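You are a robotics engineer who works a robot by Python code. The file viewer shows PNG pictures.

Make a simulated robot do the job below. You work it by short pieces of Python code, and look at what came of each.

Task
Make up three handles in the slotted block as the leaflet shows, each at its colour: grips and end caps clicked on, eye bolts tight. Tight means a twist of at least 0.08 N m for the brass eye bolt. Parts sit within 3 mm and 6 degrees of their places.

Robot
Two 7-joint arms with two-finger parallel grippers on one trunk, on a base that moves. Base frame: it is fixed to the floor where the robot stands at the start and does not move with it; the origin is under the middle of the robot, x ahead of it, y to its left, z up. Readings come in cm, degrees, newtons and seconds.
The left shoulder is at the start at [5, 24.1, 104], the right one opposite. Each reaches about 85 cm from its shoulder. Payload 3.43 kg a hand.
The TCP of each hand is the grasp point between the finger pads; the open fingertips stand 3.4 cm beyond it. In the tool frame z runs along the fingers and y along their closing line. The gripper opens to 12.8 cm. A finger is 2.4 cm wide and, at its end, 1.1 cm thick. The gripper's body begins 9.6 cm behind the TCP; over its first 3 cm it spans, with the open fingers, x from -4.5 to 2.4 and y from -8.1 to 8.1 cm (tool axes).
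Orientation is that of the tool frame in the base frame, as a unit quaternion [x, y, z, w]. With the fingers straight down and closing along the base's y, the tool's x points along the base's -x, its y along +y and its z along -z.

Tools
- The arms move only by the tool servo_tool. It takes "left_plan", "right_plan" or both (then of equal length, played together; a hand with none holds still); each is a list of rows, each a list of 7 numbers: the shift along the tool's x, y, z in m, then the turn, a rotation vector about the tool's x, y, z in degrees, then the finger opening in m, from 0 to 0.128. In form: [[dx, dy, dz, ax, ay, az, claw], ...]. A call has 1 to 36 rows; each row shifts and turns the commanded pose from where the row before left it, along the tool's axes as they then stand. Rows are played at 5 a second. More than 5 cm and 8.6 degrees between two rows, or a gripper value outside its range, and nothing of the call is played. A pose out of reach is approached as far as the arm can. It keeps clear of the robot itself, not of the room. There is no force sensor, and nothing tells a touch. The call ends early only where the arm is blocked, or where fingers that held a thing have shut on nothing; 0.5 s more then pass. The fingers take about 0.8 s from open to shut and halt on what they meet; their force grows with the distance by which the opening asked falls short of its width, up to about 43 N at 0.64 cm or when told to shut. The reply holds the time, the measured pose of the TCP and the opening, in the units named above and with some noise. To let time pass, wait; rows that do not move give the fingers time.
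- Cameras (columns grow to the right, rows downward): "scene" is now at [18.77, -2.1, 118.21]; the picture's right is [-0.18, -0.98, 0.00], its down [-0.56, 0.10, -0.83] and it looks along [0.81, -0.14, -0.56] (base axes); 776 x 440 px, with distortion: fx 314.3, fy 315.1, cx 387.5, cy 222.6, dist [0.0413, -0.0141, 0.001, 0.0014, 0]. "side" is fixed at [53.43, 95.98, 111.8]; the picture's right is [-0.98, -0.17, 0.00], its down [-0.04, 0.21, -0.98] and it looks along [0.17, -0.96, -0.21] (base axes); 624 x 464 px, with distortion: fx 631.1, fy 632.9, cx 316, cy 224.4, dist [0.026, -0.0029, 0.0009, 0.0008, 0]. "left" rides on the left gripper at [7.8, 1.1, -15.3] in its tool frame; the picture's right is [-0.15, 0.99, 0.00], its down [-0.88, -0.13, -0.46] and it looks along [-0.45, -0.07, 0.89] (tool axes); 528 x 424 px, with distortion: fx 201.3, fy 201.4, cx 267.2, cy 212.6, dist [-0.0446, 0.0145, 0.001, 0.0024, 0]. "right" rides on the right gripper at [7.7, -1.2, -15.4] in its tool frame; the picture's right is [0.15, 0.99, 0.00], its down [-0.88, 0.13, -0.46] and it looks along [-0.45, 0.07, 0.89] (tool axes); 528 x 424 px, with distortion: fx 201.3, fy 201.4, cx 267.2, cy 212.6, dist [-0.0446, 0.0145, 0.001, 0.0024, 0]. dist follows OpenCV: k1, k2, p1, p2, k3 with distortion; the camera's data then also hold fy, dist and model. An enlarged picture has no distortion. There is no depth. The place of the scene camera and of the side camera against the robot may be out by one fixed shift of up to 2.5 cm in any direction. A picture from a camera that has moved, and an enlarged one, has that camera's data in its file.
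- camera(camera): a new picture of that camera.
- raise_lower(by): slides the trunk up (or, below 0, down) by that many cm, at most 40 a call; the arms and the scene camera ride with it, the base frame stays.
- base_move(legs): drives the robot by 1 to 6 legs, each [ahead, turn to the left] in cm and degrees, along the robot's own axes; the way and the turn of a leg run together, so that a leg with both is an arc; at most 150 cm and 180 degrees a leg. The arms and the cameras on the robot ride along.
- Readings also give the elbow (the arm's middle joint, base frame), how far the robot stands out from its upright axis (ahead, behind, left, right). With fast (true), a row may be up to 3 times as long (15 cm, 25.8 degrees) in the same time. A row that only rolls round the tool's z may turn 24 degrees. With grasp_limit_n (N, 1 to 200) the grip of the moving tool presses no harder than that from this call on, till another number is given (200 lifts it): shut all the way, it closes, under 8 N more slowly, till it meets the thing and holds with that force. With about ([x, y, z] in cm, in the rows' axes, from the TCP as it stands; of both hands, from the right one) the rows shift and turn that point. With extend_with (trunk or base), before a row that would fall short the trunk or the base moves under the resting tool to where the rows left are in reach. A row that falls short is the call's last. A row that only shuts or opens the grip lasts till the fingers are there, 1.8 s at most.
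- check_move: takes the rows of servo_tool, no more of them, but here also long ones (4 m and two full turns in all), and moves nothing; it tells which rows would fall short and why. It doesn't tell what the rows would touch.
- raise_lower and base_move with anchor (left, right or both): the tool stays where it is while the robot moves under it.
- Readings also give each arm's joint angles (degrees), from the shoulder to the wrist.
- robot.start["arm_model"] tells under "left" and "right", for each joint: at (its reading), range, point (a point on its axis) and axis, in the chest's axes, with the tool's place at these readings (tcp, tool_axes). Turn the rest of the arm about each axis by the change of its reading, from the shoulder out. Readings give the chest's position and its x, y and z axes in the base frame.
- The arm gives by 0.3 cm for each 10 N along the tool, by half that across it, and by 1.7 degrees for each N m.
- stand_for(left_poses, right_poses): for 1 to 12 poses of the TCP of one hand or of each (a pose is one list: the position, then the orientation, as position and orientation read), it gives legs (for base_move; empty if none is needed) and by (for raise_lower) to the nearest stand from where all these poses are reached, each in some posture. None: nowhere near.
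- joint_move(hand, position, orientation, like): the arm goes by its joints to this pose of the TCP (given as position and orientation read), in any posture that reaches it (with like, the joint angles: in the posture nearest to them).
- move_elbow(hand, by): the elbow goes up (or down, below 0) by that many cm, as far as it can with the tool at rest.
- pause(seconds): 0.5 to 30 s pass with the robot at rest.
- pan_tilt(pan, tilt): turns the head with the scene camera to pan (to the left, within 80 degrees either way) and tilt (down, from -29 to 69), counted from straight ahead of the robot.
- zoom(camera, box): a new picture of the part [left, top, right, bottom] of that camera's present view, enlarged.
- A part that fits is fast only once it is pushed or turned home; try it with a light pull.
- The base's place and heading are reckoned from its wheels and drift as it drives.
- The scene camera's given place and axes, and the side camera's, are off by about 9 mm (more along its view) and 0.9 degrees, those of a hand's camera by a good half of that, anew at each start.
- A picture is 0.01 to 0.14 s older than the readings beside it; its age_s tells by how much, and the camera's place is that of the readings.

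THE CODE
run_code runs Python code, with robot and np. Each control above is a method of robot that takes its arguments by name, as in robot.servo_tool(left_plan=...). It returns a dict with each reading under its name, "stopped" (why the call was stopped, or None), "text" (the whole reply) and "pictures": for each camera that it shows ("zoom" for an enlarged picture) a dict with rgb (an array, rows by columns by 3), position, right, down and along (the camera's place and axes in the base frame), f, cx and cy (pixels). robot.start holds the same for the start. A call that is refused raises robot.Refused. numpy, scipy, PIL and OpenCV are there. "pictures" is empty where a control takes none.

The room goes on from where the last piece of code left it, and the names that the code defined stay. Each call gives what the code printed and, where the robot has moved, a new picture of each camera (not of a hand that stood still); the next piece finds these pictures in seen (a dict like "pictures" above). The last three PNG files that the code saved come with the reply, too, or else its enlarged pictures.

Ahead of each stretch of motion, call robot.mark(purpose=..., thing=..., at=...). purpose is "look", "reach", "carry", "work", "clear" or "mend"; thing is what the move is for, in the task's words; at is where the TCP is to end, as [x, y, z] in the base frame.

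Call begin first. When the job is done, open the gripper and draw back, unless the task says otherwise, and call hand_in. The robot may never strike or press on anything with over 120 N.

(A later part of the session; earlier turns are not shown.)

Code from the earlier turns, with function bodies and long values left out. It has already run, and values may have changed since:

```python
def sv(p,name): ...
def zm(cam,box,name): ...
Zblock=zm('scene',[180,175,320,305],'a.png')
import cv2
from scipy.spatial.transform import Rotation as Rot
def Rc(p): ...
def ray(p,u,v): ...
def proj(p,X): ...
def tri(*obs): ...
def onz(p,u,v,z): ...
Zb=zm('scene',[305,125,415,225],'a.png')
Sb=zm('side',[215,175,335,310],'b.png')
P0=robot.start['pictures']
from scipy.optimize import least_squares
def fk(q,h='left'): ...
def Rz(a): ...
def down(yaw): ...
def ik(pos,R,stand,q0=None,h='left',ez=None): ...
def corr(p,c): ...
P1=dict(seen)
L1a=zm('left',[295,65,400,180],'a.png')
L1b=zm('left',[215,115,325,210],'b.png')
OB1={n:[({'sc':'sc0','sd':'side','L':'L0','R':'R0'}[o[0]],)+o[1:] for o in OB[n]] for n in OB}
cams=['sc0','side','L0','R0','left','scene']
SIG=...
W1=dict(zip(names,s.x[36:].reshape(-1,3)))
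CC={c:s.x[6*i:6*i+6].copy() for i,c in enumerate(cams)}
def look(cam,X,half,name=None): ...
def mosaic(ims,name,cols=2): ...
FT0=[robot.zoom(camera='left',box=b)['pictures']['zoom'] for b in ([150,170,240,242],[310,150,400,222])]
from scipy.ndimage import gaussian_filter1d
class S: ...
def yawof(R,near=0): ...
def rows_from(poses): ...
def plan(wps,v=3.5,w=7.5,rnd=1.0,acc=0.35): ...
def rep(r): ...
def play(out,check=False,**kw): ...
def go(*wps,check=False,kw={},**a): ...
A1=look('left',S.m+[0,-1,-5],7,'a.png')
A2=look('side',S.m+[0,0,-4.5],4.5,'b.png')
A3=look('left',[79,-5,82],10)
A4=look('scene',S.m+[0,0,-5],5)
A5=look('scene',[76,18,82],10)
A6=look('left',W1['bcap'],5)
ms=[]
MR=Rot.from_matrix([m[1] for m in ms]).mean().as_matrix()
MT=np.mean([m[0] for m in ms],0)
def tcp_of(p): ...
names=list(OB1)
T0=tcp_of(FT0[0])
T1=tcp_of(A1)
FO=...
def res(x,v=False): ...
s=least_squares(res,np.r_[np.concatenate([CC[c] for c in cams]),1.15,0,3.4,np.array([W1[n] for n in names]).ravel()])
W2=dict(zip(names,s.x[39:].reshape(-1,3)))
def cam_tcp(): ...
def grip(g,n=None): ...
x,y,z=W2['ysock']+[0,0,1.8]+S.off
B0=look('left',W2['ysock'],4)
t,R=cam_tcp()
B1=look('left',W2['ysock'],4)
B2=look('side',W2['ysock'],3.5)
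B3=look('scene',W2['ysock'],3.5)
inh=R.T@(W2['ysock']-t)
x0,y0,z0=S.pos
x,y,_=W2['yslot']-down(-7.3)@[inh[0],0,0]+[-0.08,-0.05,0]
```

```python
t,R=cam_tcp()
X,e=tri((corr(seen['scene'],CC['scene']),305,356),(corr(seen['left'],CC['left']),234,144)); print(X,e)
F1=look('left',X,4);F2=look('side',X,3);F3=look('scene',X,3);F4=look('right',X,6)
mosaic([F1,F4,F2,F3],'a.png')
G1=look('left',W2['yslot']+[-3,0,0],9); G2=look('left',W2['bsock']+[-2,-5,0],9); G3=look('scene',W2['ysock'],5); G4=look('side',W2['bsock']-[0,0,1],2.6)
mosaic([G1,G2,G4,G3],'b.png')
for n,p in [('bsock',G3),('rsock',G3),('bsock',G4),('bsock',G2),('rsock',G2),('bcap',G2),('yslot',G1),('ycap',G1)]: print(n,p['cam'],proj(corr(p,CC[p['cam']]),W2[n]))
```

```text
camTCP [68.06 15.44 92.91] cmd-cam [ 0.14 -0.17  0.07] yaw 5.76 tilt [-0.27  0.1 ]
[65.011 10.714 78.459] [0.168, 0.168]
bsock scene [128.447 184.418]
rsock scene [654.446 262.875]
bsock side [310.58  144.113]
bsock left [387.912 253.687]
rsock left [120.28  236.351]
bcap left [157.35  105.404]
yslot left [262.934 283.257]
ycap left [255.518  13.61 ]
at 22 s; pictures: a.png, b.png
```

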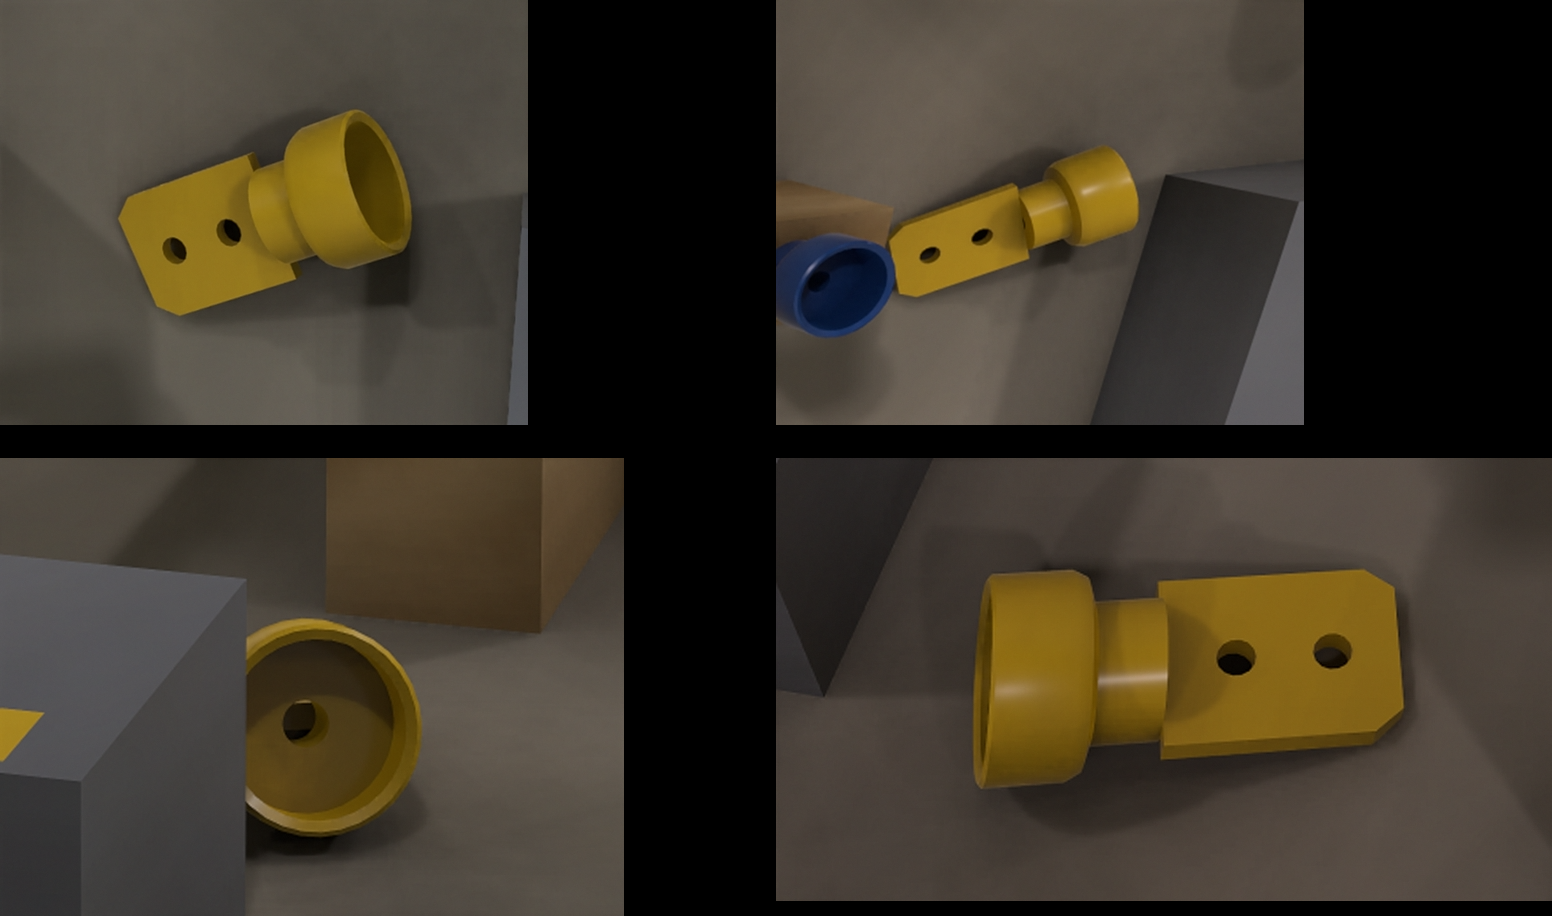

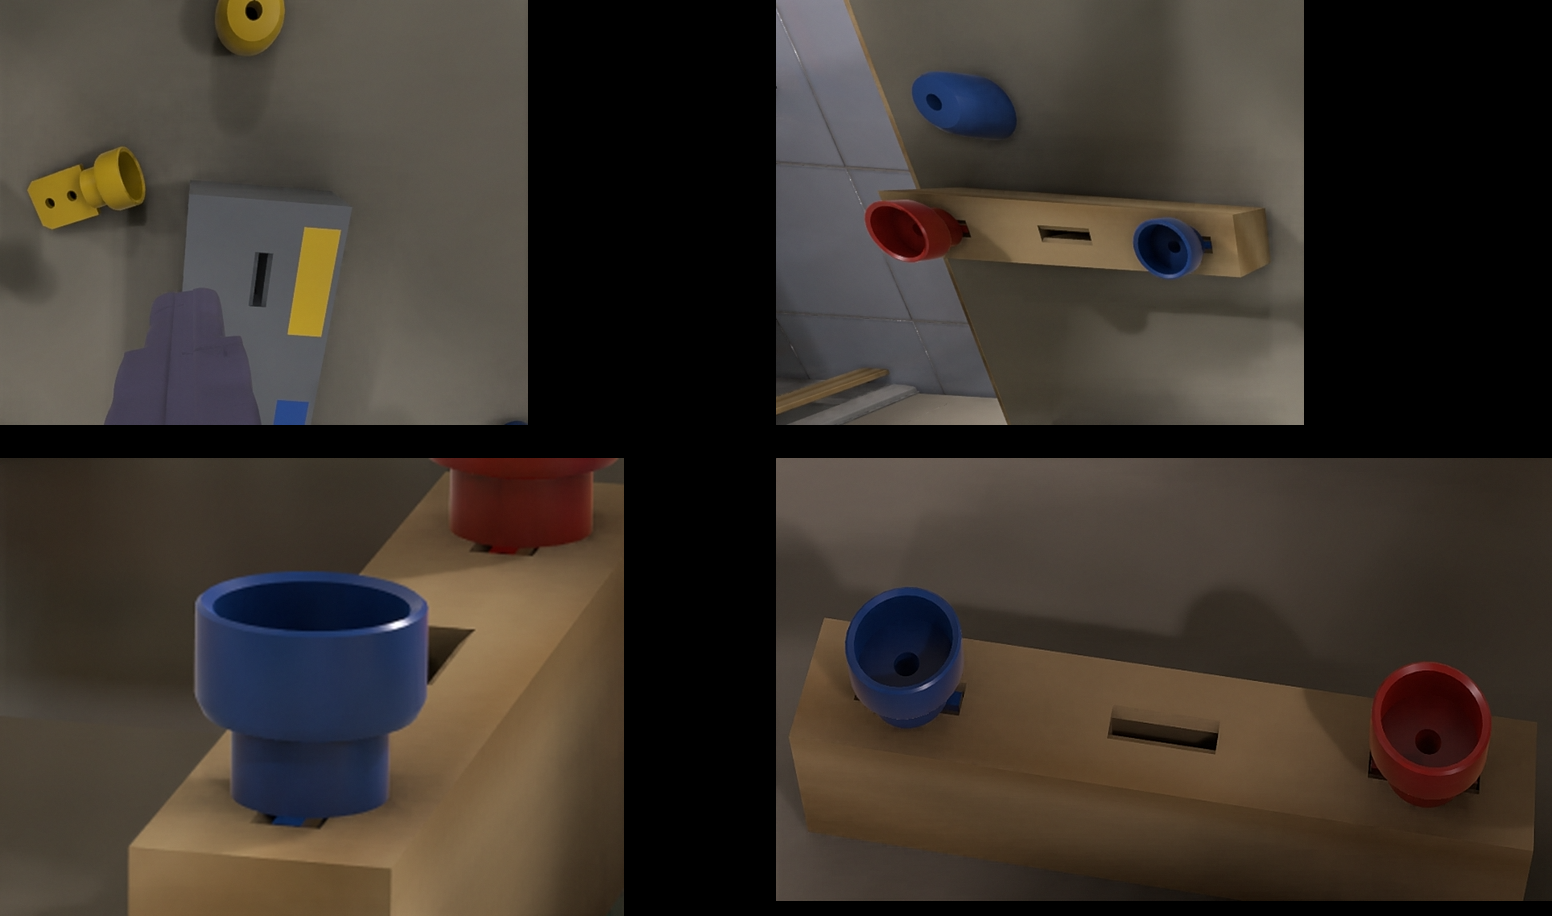

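```python
def cp(p): return corr(p,CC[p['cam']])
def T3(*o): return tri(*[(cp(p),u,v) for p,u,v in o])
pts={'h2':((F1,174,250),(F3,556,193)),'h1':((F1,229,232),(F3,460,199)),'s-':((F1,249,154),(F3,385,285)),'s+':((F1,295,279),(F3,382,124)),'a-':((F1,128,198),(F3,600,273)),'b-':((F1,119,217),(F3,628,249)),'b+':((F1,156,305),(F3,618,130)),'a+':((F1,179,315),(F3,589,112)),'rim':((F1,377,184),(F3,209,224),(F2,314,270))}
Q={}
for n,o in pts.items(): Q[n],e=T3(*o); print(n,Q[n],e)
w=Q['s+']-Q['s-']+Q['a+']-Q['a-']; print(np.linalg.norm(w)/2); w/=np.linalg.norm(w)
a=(Q['s+']+Q['s-']-Q['b+']-Q['b-'])/2; print(np.linalg.norm(a)); a/=np.linalg.norm(a)
print(w,a,w@a)
n=np.cross(w,a); tip=(Q['b+']+Q['b-'])/2-0.15*n; a2=Q['rim']-tip; print(tip,np.linalg.norm(a2),a2/np.linalg.norm(a2))
print('slot',[onz(cp(G1),u,v,81.69) for u,v in [(254.5,252),(272.5,252.5),(266.5,307),(249,306)]])
print('corners',[onz(cp(G1),u,v,81.69) for u,v in [(188,195),(351,207)]])
```

```text
h2 [65.694  8.632 77.945] [0.065, 0.065]
h1 [65.361  9.833 78.305] [0.066, 0.066]
s- [63.938 10.467 78.644] [0.072, 0.072]
s+ [66.246 11.061 78.609] [0.05, 0.05]
a- [64.698  7.843 77.737] [0.061, 0.061]
b- [65.074  7.565 77.649] [0.087, 0.087]
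b+ [66.79   8.032 77.674] [0.072, 0.072]
a+ [67.003  8.479 77.738] [0.075, 0.075]
rim [64.62  12.915 78.786] [0.104, 0.053, 0.064]
2.386969207154885
3.229776851785787
[ 0.966  0.258 -0.007] [-0.26   0.918  0.299] -0.016813347699261023
[65.92   7.842 77.518] 5.388995958657915 [-0.241  0.942  0.235]
slot [array([67.664, 18.344, 81.69 ]), array([67.729, 19.147, 81.69 ]), array([70.266, 18.893, 81.69 ]), array([70.174, 18.079, 81.69 ])]
corners [array([65.064, 15.511, 81.69 ]), array([65.934, 22.513, 81.69 ])]
at 22 s; pictures: none, as the robot has not moved
```

```python
def RV(v): return Rot.from_rotvec(np.radians(v)).as_matrix()
def unit(v): v=np.array(v,float); return v/np.linalg.norm(v)
def plan6(wps,v=3.5,w=7.5,rnd=1.0,acc=0.35,start=None):
    """wps: (pos,R,gap[,speed])"""
    p0,R0,g0=start or (S.pos,S.R,S.gap); q0=Rot.from_matrix(R0).as_quat(); D=[np.r_[p0,q0,g0]]; V=[]
    for wp in wps:
        p1,R1,g1=np.array(wp[0],float),wp[1],wp[2]; rv=Rot.from_matrix(R1@R0.T).as_rotvec()
        n=int(max(np.linalg.norm(p1-p0)/0.02,np.degrees(np.linalg.norm(rv))/0.1,2)); f=np.linspace(0,1,n+1)[1:,None]
        qs=(Rot.from_rotvec(f*rv)*Rot.from_matrix(R0)).as_quat()
        for k in range(n):
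            if qs[k]@D[-1][3:7]<0: qs[k]*=-1
            D.append(np.r_[p0+(p1-p0)*f[k],qs[k],g0+(g1-g0)*f[k]])
        V+=[wp[3] if len(wp)>3 else v]*n; p0,R0,g0=p1,R1,g1
    D=np.array(D); V=np.array(V); last=D[-1].copy()
    if len(wps)>1 and rnd>0:
        k=min(int(rnd/0.02*4)+1,len(D)-1)
        E=np.r_[2*D[0]-D[k:0:-1],D,2*D[-1]-D[-2:-k-2:-1]]; D=gaussian_filter1d(E,rnd/0.02,axis=0,mode='nearest',truncate=min(4,k/(rnd/0.02)))[k:-k]
    D[:,3:7]/=np.linalg.norm(D[:,3:7],axis=1)[:,None]
    dl=np.linalg.norm(np.diff(D[:,:3],axis=0),axis=1); da=np.degrees(2*np.linalg.norm(np.diff(D[:,3:7],axis=0),axis=1))
    ds=np.maximum(np.hypot(dl,da*v/w*0.5),1e-7); dt=np.maximum(np.maximum(dl/V,da/w),1e-7); sp=ds/dt; A=acc*v; c=0
    for i in range(len(sp)): c=sp[i]=min(sp[i],np.sqrt(c*c+2*A*ds[i]))
    c=0
    for i in range(len(sp))[::-1]: c=sp[i]=min(sp[i],np.sqrt(c*c+2*A*ds[i]))
    t=np.r_[0,np.cumsum(ds/sp)]; n=max(1,int(np.ceil(t[-1]))); ts=np.linspace(0,t[-1],n+1)[1:]
    out=np.array([np.interp(ts,t,D[:,j]) for j in range(8)]).T; out[-1]=last
    return [(o[:3],Rot.from_quat(o[3:7]).as_matrix(),round(float(np.clip(o[7],0,12.8)),3)) for o in out]
def play6(poses,check=False,**kw):
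    for k in range(0,len(poses),36):
        o=poses[k:k+36]; rows=rows_from(o)
        if check: print(len(poses),robot.check_move(left_plan=rows)['text']); return
        r=robot.servo_tool(left_plan=rows,**kw); y0=S.yaw
        for p in o: S.yaw=yawof(p[1],S.yaw)
        S.pos,S.R,S.gap=o[-1]; rep(r)
        if r['stopped']:
            S.pos=S.m.copy(); S.R=S.mR; S.yaw=yawof(S.mR,(y0+S.yaw)/2); raise RuntimeError('stopped')
    return r
def go6(*wps,check=False,kw={},**a): return play6(plan6(wps,**a),check=check,**kw)
def grip(g,n=None): return play6([(S.pos,S.R,g)],**({} if n is None else {'grasp_limit_n':n}))
h=np.array([np.cos(np.radians(105)),np.sin(np.radians(105)),0]); wv=np.cross(h,[0,0,1])
cup=np.array([64.78,12.42,78.65]); Rp=RV(-8*wv)@down(105); print(Rp)
Pp=cup-0.15*h-2.32*Rp[:,2]
el=15.5; ax=h*np.cos(np.radians(el))+[0,0,np.sin(np.radians(el))]
Rs=np.array([wv,np.cross(ax,wv),ax]).T   # socket frame: x along tang, z to rim
Rf=Rz(180-7.3)@Rs.T@Rp; print(Rf); cupT=Rp.T@(cup-Pp)
Pf=W2['yslot']+[0,0,1.7]-Rf@cupT
stand=(20.31,-3.85,-22.48,119.0)
path=plan6([(Pp+[0,0,4],Rp,3.8),(Pp,Rp,3.8)])+plan6([(Pp+[0,0,10],Rp,0),(Pf+[0,0,8],Rf,0),(Pf+[0,0,4],Rf,0)],start=(Pp,Rp,0))
q=np.array(S.r['left_joint angles'])
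for k,(p,R,g) in enumerate(path):
    q,e,el_,d=ik(p,R,stand,q0=q)
    if k%3==0 or k==len(path)-1: print(k,p.round(1),q.round(0),round(e,2),el_.round(0),'cam',(p+R@[10.5,1,-17]).round(0),'rail',(p+R@[0,7,-12]).round(0),(p+R@[0,-7,-12]).round(0))
```

```text
[[ 0.256 -0.966  0.036]
 [-0.957 -0.259 -0.134]
 [ 0.139 -0.    -0.99 ]]
[[ 0.051  0.992 -0.117]
 [ 0.396 -0.127 -0.91 ]
 [-0.917  0.    -0.399]]
0 [68.1 15.2 92.7] [ 114.   77. -122.  119.  -89.   80. -108.] 0.0 [ 53.  41. 122.] cam [ 58.  15. 110.] rail [ 67.  22. 105.] [ 69.   8. 105.]
3 [67.4 14.6 91.1] [ 112.   77. -124.  120.  -90.   76.  -87.] 0.0 [ 53.  41. 121.] cam [ 58.  11. 108.] rail [ 64.  21. 103.] [ 71.   9. 103.]
6 [66.6 14.1 89.4] [ 110.   78. -125.  121.  -91.   72.  -65.] 0.0 [ 53.  41. 121.] cam [ 59.   8. 107.] rail [ 61.  19. 101.] [ 72.  10. 102.]
9 [65.9 13.5 87.6] [ 108.   78. -126.  123.  -94.   68.  -43.] 0.0 [ 53.  41. 120.] cam [ 62.   6. 106.] rail [59. 17. 99.] [ 73.  12. 100.]
12 [65.2 12.9 85.9] [ 105.   79. -127.  124.  -99.   63.  -19.] 0.0 [ 53.  41. 120.] cam [ 64.   5. 104.] rail [58. 14. 98.] [72. 15. 98.]
15 [64.7 12.6 81.6] [  99.   76. -130.  122. -105.   55.   -3.] 0.0 [ 54.  40. 119.] cam [ 66.   5. 100.] rail [58. 12. 94.] [71. 16. 94.]
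18 [64.7 12.6 83.7] [ 102.   78. -128.  124. -103.   59.   -4.] 0.0 [ 53.  41. 119.] cam [ 66.   5. 102.] rail [58. 12. 96.] [71. 16. 96.]
21 [64.9 12.9 91. ] [ 111.   81. -122.  125.  -89.   72.   -5.] 0.0 [ 52.  42. 120.] cam [ 68.   5. 109.] rail [ 59.  12. 103.] [ 72.  17. 102.]
24 [65.6 14.1 91.2] [ 110.   80. -122.  114.  -75.   76.    1.] 0.0 [ 52.  42. 120.] cam [ 75.   9. 108.] rail [ 63.  12. 105.] [ 73.  21. 101.]
27 [66.2 15.2 91.3] [ 107.   78. -122.  102.  -62.   79.    7.] 0.0 [ 53.  41. 120.] cam [ 81.  14. 105.] rail [ 67.  13. 105.] [74. 24. 99.]
30 [66.9 16.4 91.5] [ 104.   78. -123.   92.  -50.   81.   14.] 0.0 [ 53.  41. 120.] cam [ 84.  20. 102.] rail [ 72.  16. 104.] [73. 28. 97.]
33 [67.5 17.5 91.7] [ 101.   79. -125.   84.  -38.   83.   23.] 0.0 [ 53.  41. 119.] cam [84. 26. 98.] rail [ 75.  19. 103.] [71. 30. 96.]
36 [68.1 18.6 91.8] [  98.   81. -127.   79.  -27.   83.   33.] 0.0 [ 52.  42. 119.] cam [82. 33. 94.] rail [ 78.  23. 101.] [68. 32. 96.]
39 [68.8 19.8 92. ] [  96.   85. -129.   78.  -18.   81.   46.] 0.0 [ 50.  43. 118.] cam [78. 37. 91.] rail [78. 27. 99.] [66. 33. 96.]
42 [69.4 20.9 90.9] [  94.   89. -131.   79.  -10.   75.   56.] 0.0 [ 48.  44. 118.] cam [73. 40. 88.] rail [78. 31. 96.] [64. 33. 96.]
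44 [69.4 20.9 88.2] [  89.   85. -134.   75.   -4.   74.   50.] 0.0 [ 50.  43. 118.] cam [73. 40. 85.] rail [78. 31. 93.] [64. 33. 93.]
at 22 s; pictures: none, as the robot has not moved
```

```python
t,R=cam_tcp(); S.pos=t.copy(); S.R=Rot.from_matrix(R).as_matrix()
robot.mark(purpose='mend',thing='yellow socket of the handle',at=list(Pp))
go6((Pp+[0,0,4.6],Rp,3.8),v=3)
t,R=cam_tcp()
F1=look('left',cup,5);F2=look('side',cup+[0,0,2.5],4.5);F3=look('scene',cup+[0,0,1],4.5)
def draw(p,pts=(),lines=(),col=(0,255,0)):
    im=np.ascontiguousarray(p.get('im',p['rgb']).copy()); q=cp(p)
    for X in pts:
        u,v=proj(q,X); cv2.drawMarker(im,(int(round(u)),int(round(v))),col,cv2.MARKER_CROSS,9,1)
    for L in lines:
        uv=proj(q,np.array(L)); cv2.polylines(im,[np.round(uv*16).astype(np.int32)],False,col,1,cv2.LINE_AA,4)
    return im
def circ(c,r,R=np.eye(3),n=60):
    a=np.linspace(0,2*np.pi,n+1); return np.array(c)+r*(np.outer(np.cos(a),R[:,0])+np.outer(np.sin(a),R[:,1]))
def tips(t,R,g): return [[t+R@[sx*1.16,sy*(g/2+0.1+d),3.4] for sx,d in[(1,0),(-1,0),(-1,1),(1,1),(1,0)]] for sy in(-1,1)]
Ls=[circ(cup+0.55*ax,1.32,Rs)]+tips(t,R,S.mgap)+tips(t-[0,0,4.6],R,S.mgap)
mosaic([draw(F1,[W2['c2']],Ls),draw(F3,[W2['c2']],Ls),draw(F2,[W2['c2']],Ls)],'a.png')
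```

```text
camTCP [68.06 15.44 92.91] cmd-cam [ 0.14 -0.17  0.07] yaw 5.76 tilt [-0.27  0.1 ]
t 25.7 pos [64.58 12.41 85.5 ] err [-0.16 -0.18 -0.05] yaw 105.01/105.00 tilt [ 2.32 -7.69] gap 3.72 j [99, 80, -121, 126, -102, 63, -5] el [52.0, 41.0, 119.0] ch 118.88 
camTCP [64.81 12.44 85.52] cmd-cam [-0.08  0.15  0.03] yaw 104.96 tilt [ 2.27 -7.62]
at 26 s; pictures: scene, left, side, a.png
```

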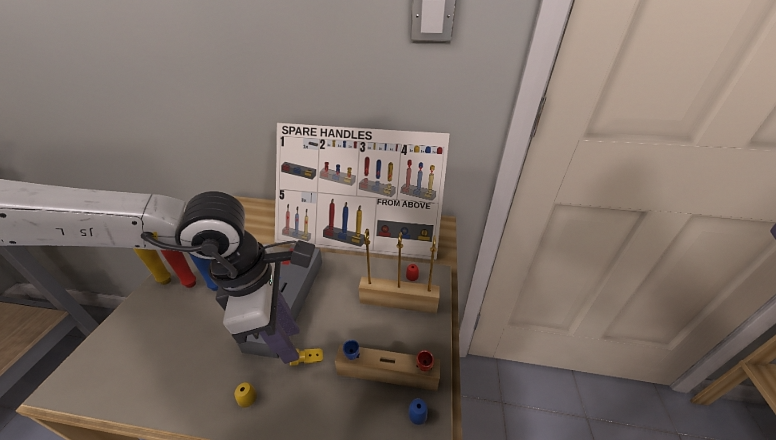

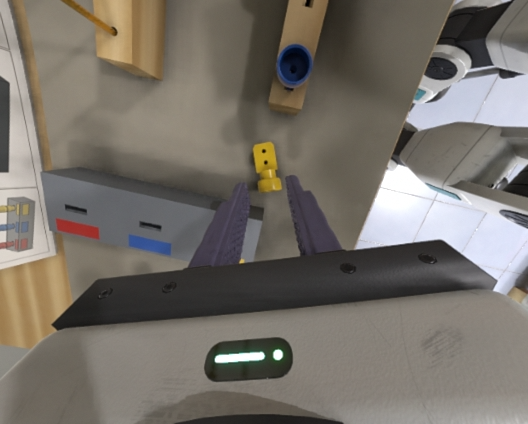

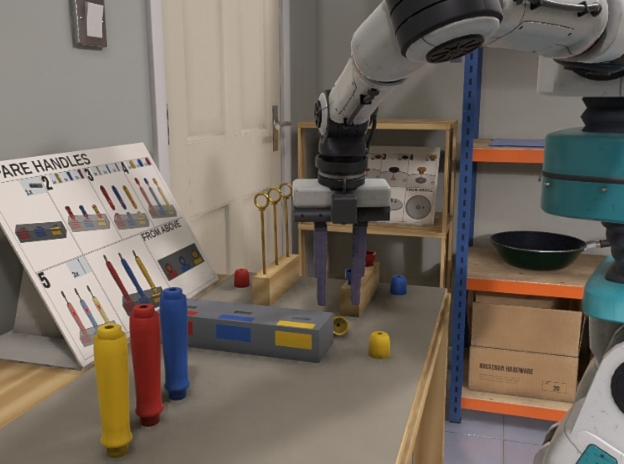

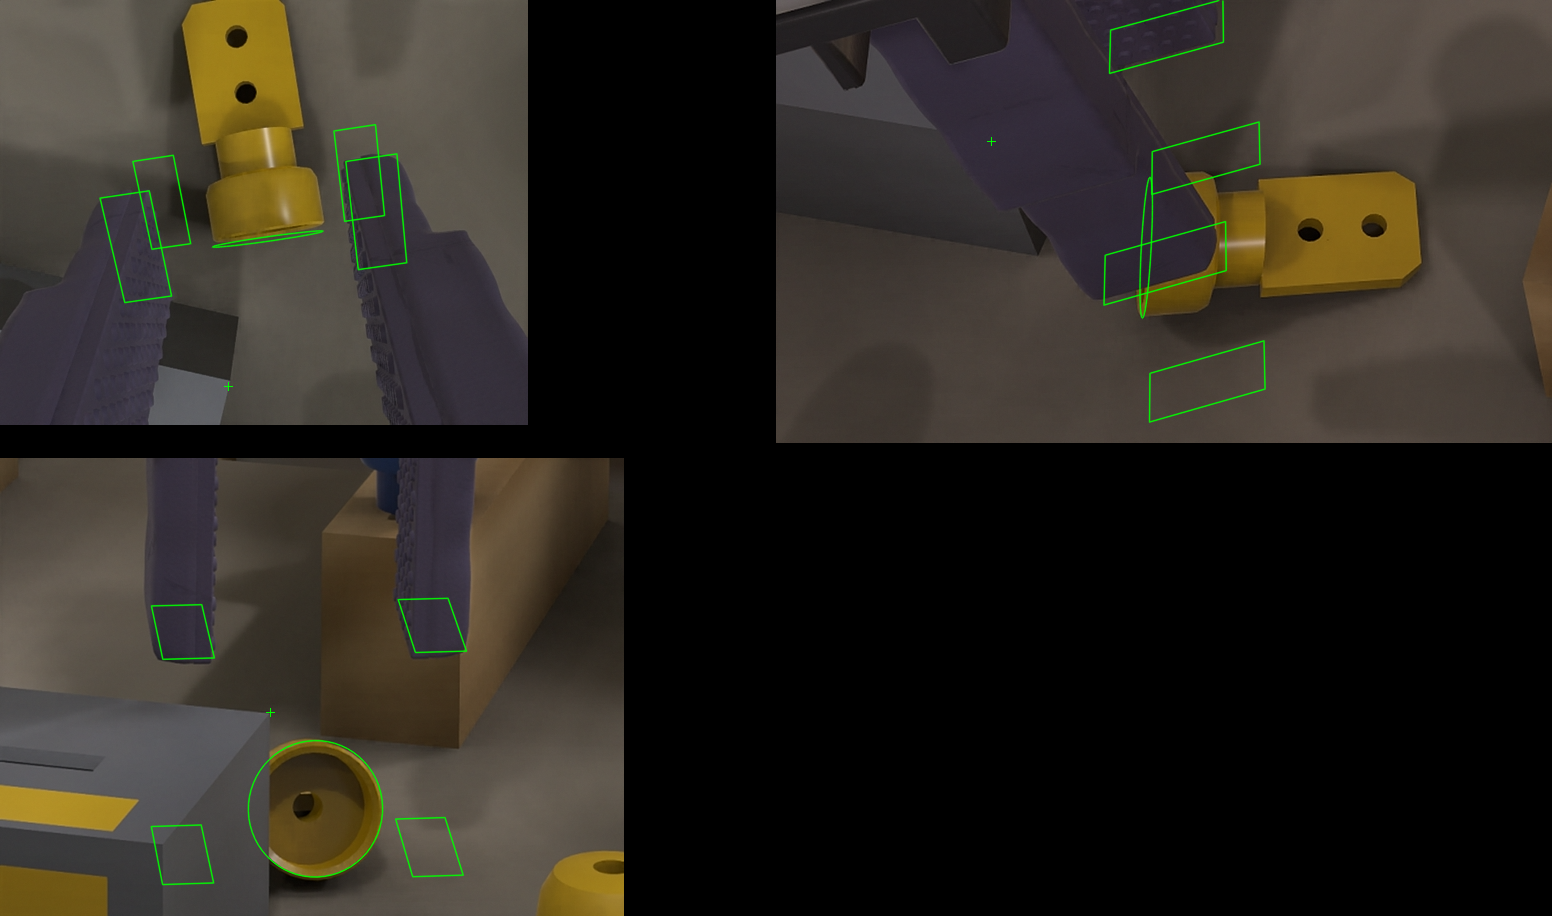

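```python
go6((S.pos+[-0.08,0,-4.5],Rp,3.8),v=1.5)
grip(0,20)
H0=robot.zoom(camera='left',box=[222,140,312,212])['pictures']['zoom']
go6((S.pos+[0,0,1.0],Rp,0),v=1)
H1=robot.zoom(camera='left',box=[222,140,312,212])['pictures']['zoom']
rep(robot.pause(seconds=1.0))
H2=robot.zoom(camera='left',box=[222,140,312,212])['pictures']['zoom']
F2=look('side',cup+[0,0,1.5],3.5)
mosaic([H0,H1,H2,F2],'a.png')
```

```text
t 27.3 pos [64.75 12.38 81.07] err [ 0.09 -0.21  0.02] yaw 104.76/105.00 tilt [ 2.23 -7.78] gap 3.72 j [92, 76, -123, 122, -107, 56, -3] el [54.0, 41.0, 118.0] ch 118.88 
t 28.8 pos [64.74 12.47 81.11] err [ 0.08 -0.12  0.06] yaw 104.76/105.00 tilt [ 2.23 -7.78] gap 2.58 j [92, 76, -123, 122, -107, 56, -3] el [54.0, 41.0, 118.0] ch 118.88 
t 29.6 pos [64.67 12.58 81.99] err [ 0.01 -0.01 -0.06] yaw 104.76/105.00 tilt [ 2.23 -7.78] gap 2.59 j [93, 77, -122, 123, -106, 58, -4] el [54.0, 41.0, 118.0] ch 118.88 
t 30.6 pos [64.63 12.49 82.17] err [-0.03 -0.1   0.12] yaw 104.76/105.00 tilt [ 2.23 -7.78] gap 2.59 j [93, 77, -122, 123, -106, 58, -4] el [53.0, 41.0, 118.0] ch 118.88
at 31 s; pictures: scene, left, side, a.png
```

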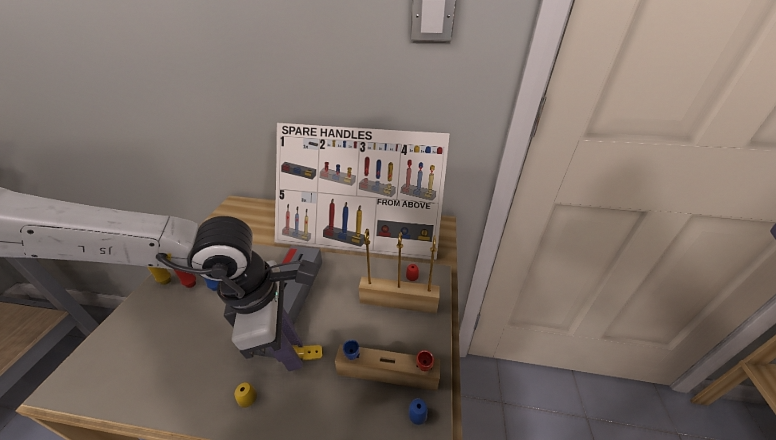

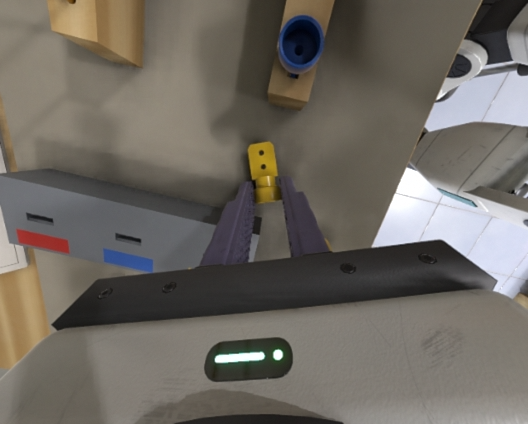

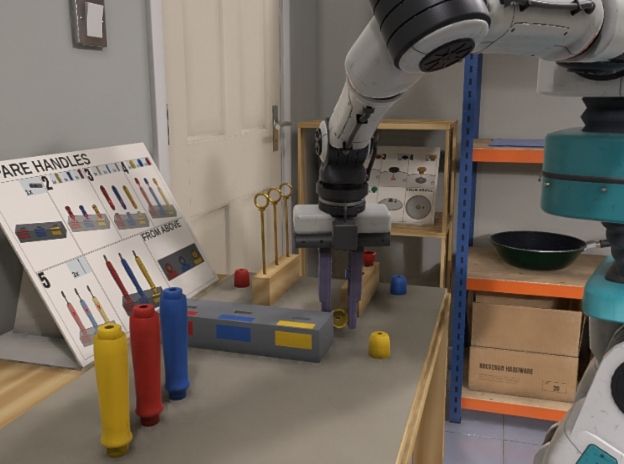

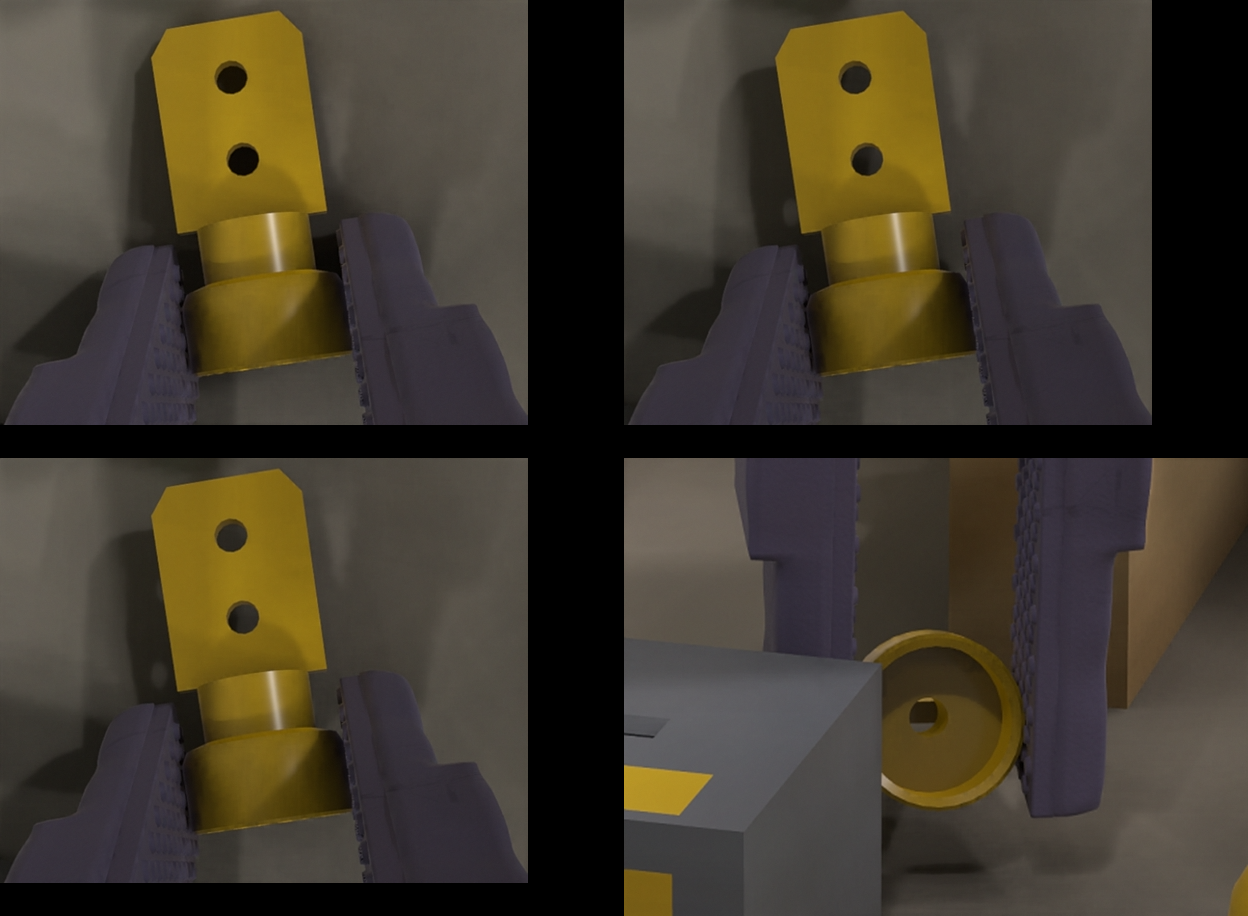

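```python
robot.mark(purpose='mend',thing='yellow socket of the handle',at=list(Pf))
wp=[(S.pos+[0,0,11],Rp,0),(Pf+[0,0,14],Rf,0),(Pf+[0,0,7.5],Rf,0)]
go6(*wp,v=3,rnd=1.2,check=True)
go6(*wp,v=3,rnd=1.2,kw={'grasp_limit_n':30})
t,R=cam_tcp()
H3=robot.zoom(camera='left',box=[222,140,312,212])['pictures']['zoom']
B1=look('left',W2['yslot']+[0,0,3.5],7);B2=look('side',W2['yslot']+[0,0,4],6);B3=look('scene',W2['yslot']+[0,0,4],6);B4=look('right',W2['yslot']+[0,0,4],8)
mosaic([H3,B1,B4,B2,B3],'a.png',3)
```

```text
30 every row is in reach
t 37.0 pos [69.39 20.84 91.56] err [-0.   -0.03 -0.12] yaw 262.55/262.70 tilt [ -6.68 -52.07] gap 2.58 j [86, 90, -121, 80, -12, 75, 59] el [47.0, 45.0, 117.0] ch 118.87 
camTCP [69.34 20.8  91.73] cmd-cam [ 0.06  0.08 -0.05] yaw 262.38 tilt [ -6.9  -52.16]
at 37 s; pictures: scene, left, side
```

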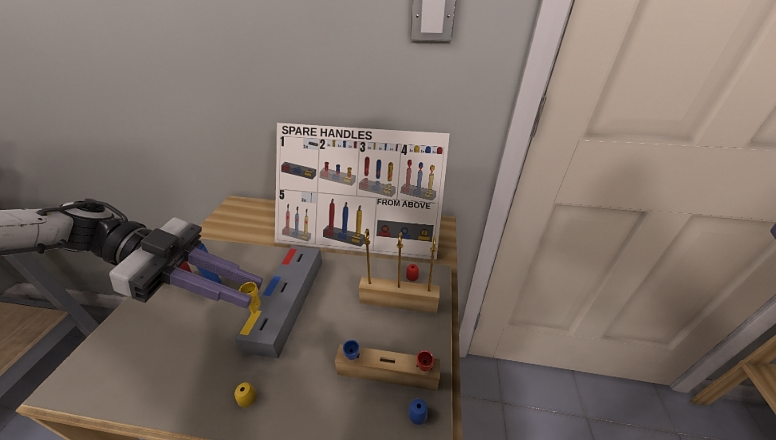

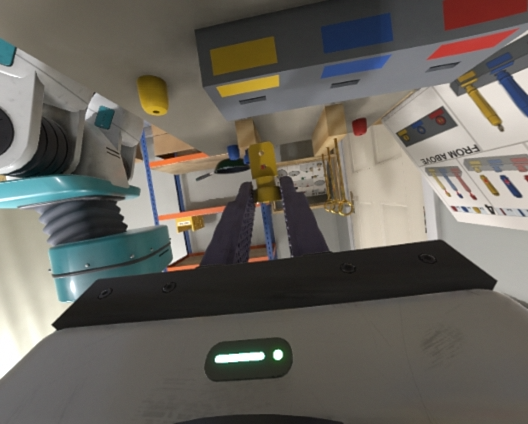

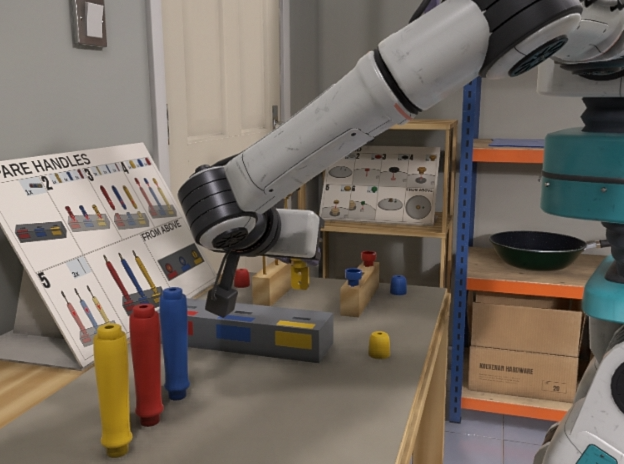

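```python
mosaic([B1,B4,B2,B3],'a.png')
C1=look('scene',[76,33,92],9);C2=look('side',[76,36,92],10);C3=look('right',[76,33,92],12)
mosaic([C2,C1,H3,C3],'b.png')
```

```text
at 37 s; pictures: a.png, b.png
```

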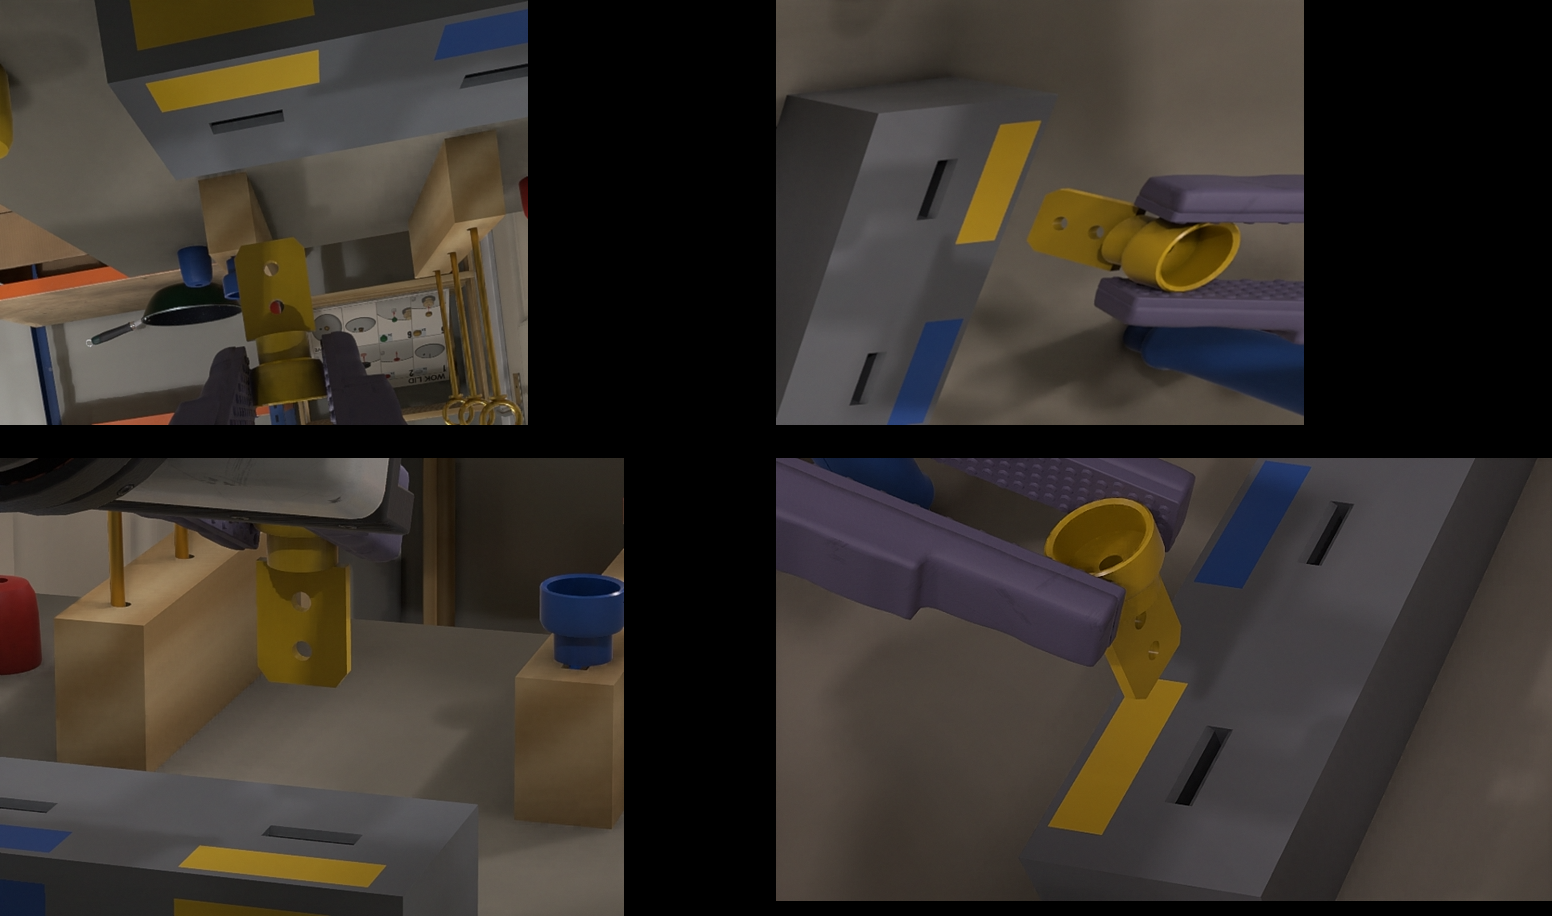

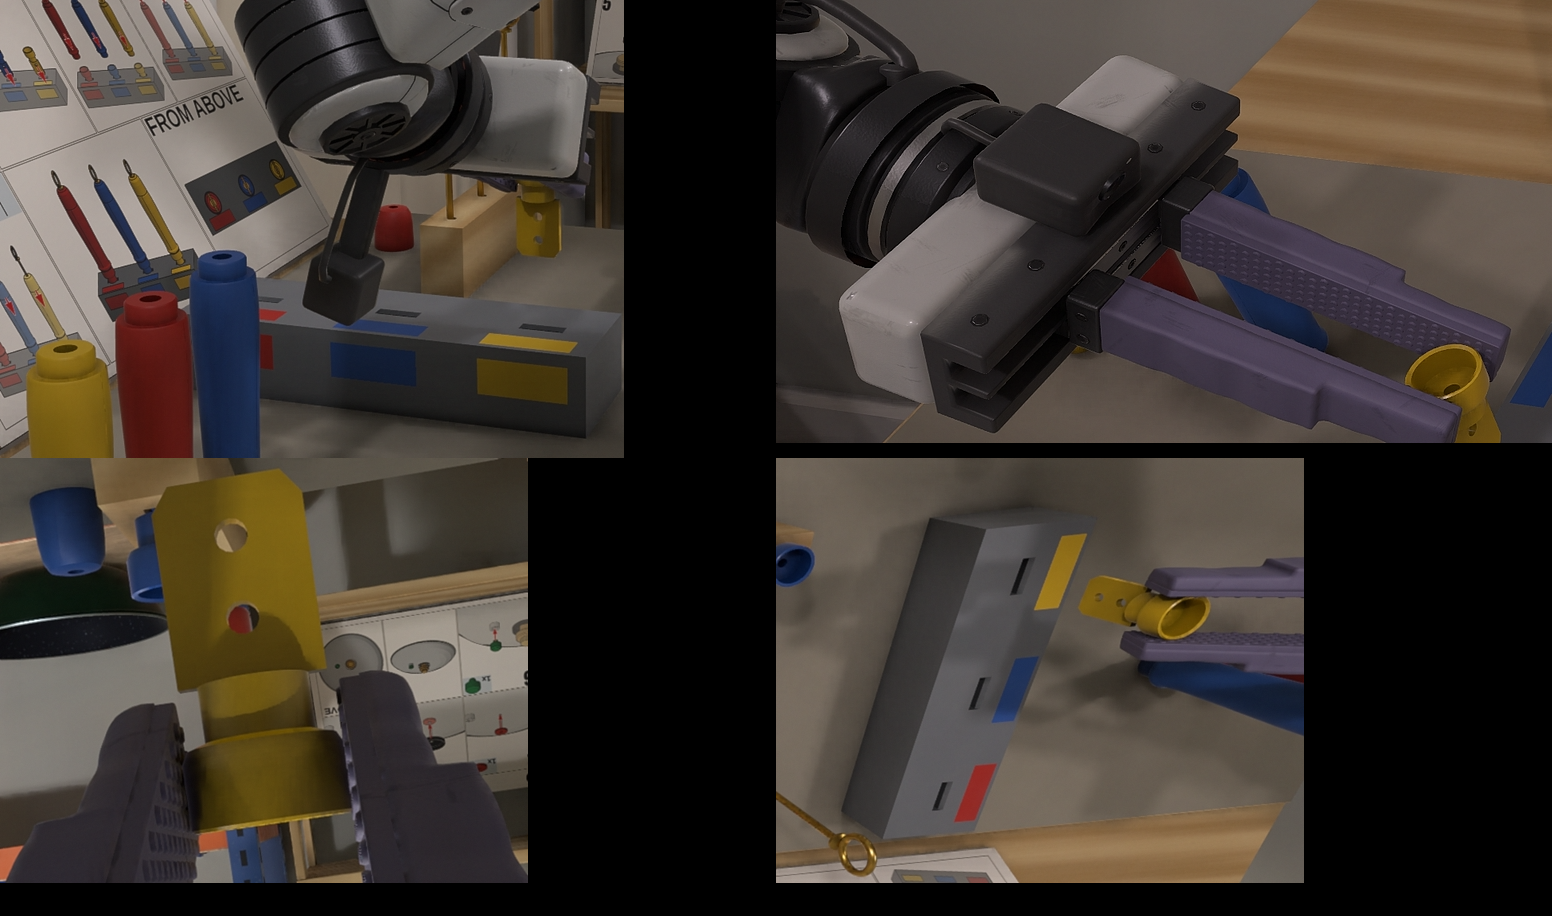

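```python
sl=[T3((B2,*a),(B3,b[0]-776,b[1]-458)) for a,b in [((272,368),(1232,728)),((361,377),(1192,806)),((353,386),(1167,803)),((262,378),(1207,726))]]
print(sl); slot=np.mean([s_[0] for s_ in sl],0); print('slot',slot)
print('tang -x,+y corner',T3((B2,336,228),(B3,356,239)))
def sock_model(c,R):
    L=[circ(c,1.125,R),circ(c-R[:,2]*0.08,1.325,R),circ(c-R[:,2]*2.2,0.9,R)]
    for s in(-1,1): L.append([c+R@[x,s*0.15,z] for x,z in[(1.2,-2.2),(1.2,-5.05),(0.88,-5.4),(-0.88,-5.4),(-1.2,-5.05),(-1.2,-2.2)]])
    return L
RB=Rz(-7.3)
def slot_model(c): return [[np.array(c)+RB@[a*1.3,b*0.38,0] for a,b in[(1,1),(1,-1),(-1,-1),(-1,1),(1,1)]]]
c=W2['yslot']+[0,0,7.5+2.25]
D2=look('side',c-[0,0,3],3.5);D3=look('scene',c-[0,0,2.5],3.5)
Ls=sock_model(c,RB)+slot_model(W2['yslot'])
mosaic([draw(D2,[],Ls),draw(D3,[],Ls),draw(B2,[],Ls),draw(B3,[],Ls)],'a.png')
print('cam housing low',[ (lambda o,d:o+d*(y-o[1])/d[1])(*ray(cp(C2),347,324)) for y in (38,42)])
```

```text
[(array([70.329, 18.194, 81.696]), [0.054, 0.054]), (array([67.858, 18.489, 81.67 ]), [0.002, 0.002]), (array([67.931, 19.218, 81.677]), [0.009, 0.009]), (array([70.417, 18.955, 81.671]), [0.026, 0.026])]
slot [69.134 18.714 81.679]
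tang -x,+y corner (array([68.372, 19.249, 85.936]), [0.007, 0.007])
cam housing low [array([73.862, 38.   , 88.518]), array([72.534, 42.   , 90.027])]
at 37 s; pictures: a.png
```

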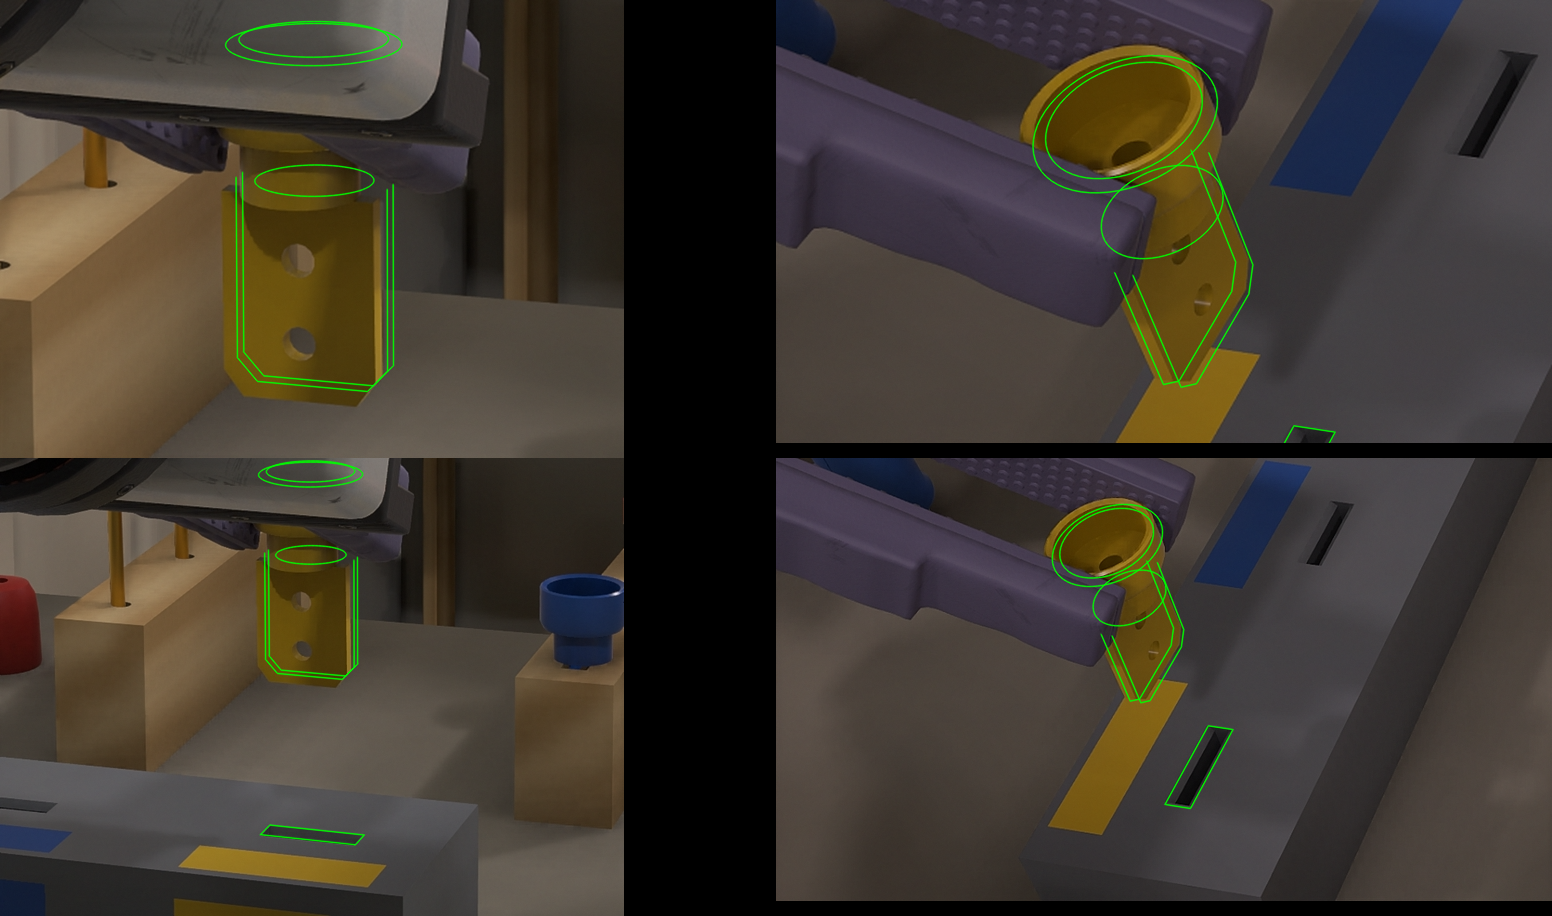

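```python
from scipy.ndimage import map_coordinates
def dens(L,step=0.06):
    L=np.array(L); out=[]
    for a,b in zip(L[:-1],L[1:]):
        n=max(1,int(np.linalg.norm(b-a)/step+1e-3))
        for f in (np.arange(n)+.5)/n: out.append((a+(b-a)*f,(b-a)/np.linalg.norm(b-a)))
    return np.array(out)
def efit(fn,x0,views,sig,rngs=(9,6,4,3),thr=1.2):
    """fn(x,view)->polylines (visible edges)"""
    x=np.array(x0,float); ims=[cv2.GaussianBlur(p['rgb'].astype(np.float32),(0,0),1.0) for p in views]; qs=[cp(p) for p in views]
    def samp(x,p):
        out=[]
        for L in fn(x,p):
            L=np.array(L); n=max(1,int(np.ceil(24/(len(L)-1)))); f=((np.arange(n)+.5)/n)[None,:,None]
            d=(L[1:]-L[:-1])[:,None]; out.append(np.stack([(L[:-1,None]+d*f).reshape(-1,3),np.repeat(d,n,1).reshape(-1,3)],1))
        return np.concatenate(out)
    for rg in rngs:
        obs=[]
        for p,q,im in zip(views,qs,ims):
            s=samp(x,p); uv=proj(q,s[:,0]); tg=proj(q,s[:,0]+s[:,1]*1e-2)-uv; tg/=np.linalg.norm(tg,axis=1)[:,None]+1e-12; nr=np.c_[-tg[:,1],tg[:,0]]
            k=np.arange(-rg-1,rg+1.01,0.25); P=uv[:,None]+nr[:,None]*k[None,:,None]
            pr=np.stack([map_coordinates(im[...,c],[P[...,1],P[...,0]],order=1,mode='nearest') for c in range(3)],-1)
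            g=np.linalg.norm(pr[:,6:]-pr[:,:-6],axis=2)/1.5; kk=k[3:-3]; j=(g*np.exp(-0.5*(kk/rg)**2*0.7)).argmax(1)
            ok=(g[np.arange(len(j)),j]>thr)&(j>0)&(j<len(kk)-1)&(uv[:,0]>3)&(uv[:,1]>3)&(uv[:,0]<im.shape[1]-4)&(uv[:,1]<im.shape[0]-4)
            obs.append((ok,uv+nr*kk[j][:,None],nr))
        def f(y): return np.concatenate([((proj(q,samp(y,p)[:,0])-o[1])*o[2]).sum(1)[o[0]] for p,q,o in zip(views,qs,obs)]+[np.repeat((y-x0)/sig/2,16)])
        s=least_squares(f,x,loss='cauchy',f_scale=max(0.6,rg/4),x_scale=np.array(sig)); x=s.x
    r=s.fun[:-16*len(x)]; print('  fit n',len(r),'med %.2f'%np.median(abs(r)),'inl %.2f'%np.mean(abs(r)<1.2),end=' ')
    return x
def arc(c,r,R,a0,a1,p,n=24):
    """arc by angle from the direction to the camera"""
    d=R.T@(cp(p)['position']-c); b=np.arctan2(d[1],d[0]); a=b+np.radians(np.linspace(a0,a1,n+1))
    return np.array(c)+r*(np.outer(np.cos(a),R[:,0])+np.outer(np.sin(a),R[:,1]))
def f_slot(x,p):
    c=np.array([x[0],x[1],x[2]]); R=Rz(x[3]); L=[]
    for (cy,a,b) in [(0,x[4],x[5]),(x[6],x[7],x[8])]:
        P=[c+R@[i*a,cy+j*b,0] for i,j in[(1,1),(1,-1),(-1,-1),(-1,1),(1,1)]]; L+=[P[k:k+2] for k in range(4)]
    return L
E2=look('side',W2['yslot']+[0,1,0],3.5);E3=look('scene',W2['yslot']+[0,1,0],3.5)
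xs=efit(f_slot,[*slot,-7.3,1.26,.38,2.35,2.5,.9],[E2,E3],[.3,.3,.3,2,.2,.2,.2,.2,.2]); print(xs)
def f_sock(x,p):
    R=RV([x[3],x[4],0])@Rz(x[5]); c=np.array(x[:3])+R[:,2]*5.4; hw=x[6]
    P=lambda s,xz:[c+R@[a,s*0.15,z] for a,z in xz]
    if p['cam']=='side': return [P(1,[(hw,-2.3),(hw,-5)]),P(1,[(.8,-5.4),(-.8,-5.4)]),P(-1,[(-hw,-2.3),(-hw,-5)])]
    return [arc(c-R[:,2]*.08,1.325,R,130,260,p),P(-1,[(.8,-5.4),(0,-5.4)]),P(-1,[(hw,-3),(hw,-5)]),P(1,[(-hw,-2.8),(-hw,-4.2)])]
xk=efit(f_sock,[69.28,18.98,85.94,-3,0,-7.3,1.2],[D2,D3],[.3,.3,.3,4,4,2,.05]); print(xk)
mosaic([draw(D2,[],f_sock(xk,D2)),draw(D3,[],f_sock(xk,D3)),draw(E2,[],f_slot(xs,E2)),draw(E3,[],f_slot(xs,E3))],'a.png')
```

```text
fit n 372 med 0.36 inl 0.73 [69.156 18.786 81.697 -7.184  1.265  0.368  2.375  2.501  0.805]
  fit n 154 med 0.17 inl 0.91 [ 69.32   18.931  85.868  -0.968   0.232 -11.073   1.176]
at 37 s; pictures: a.png
```

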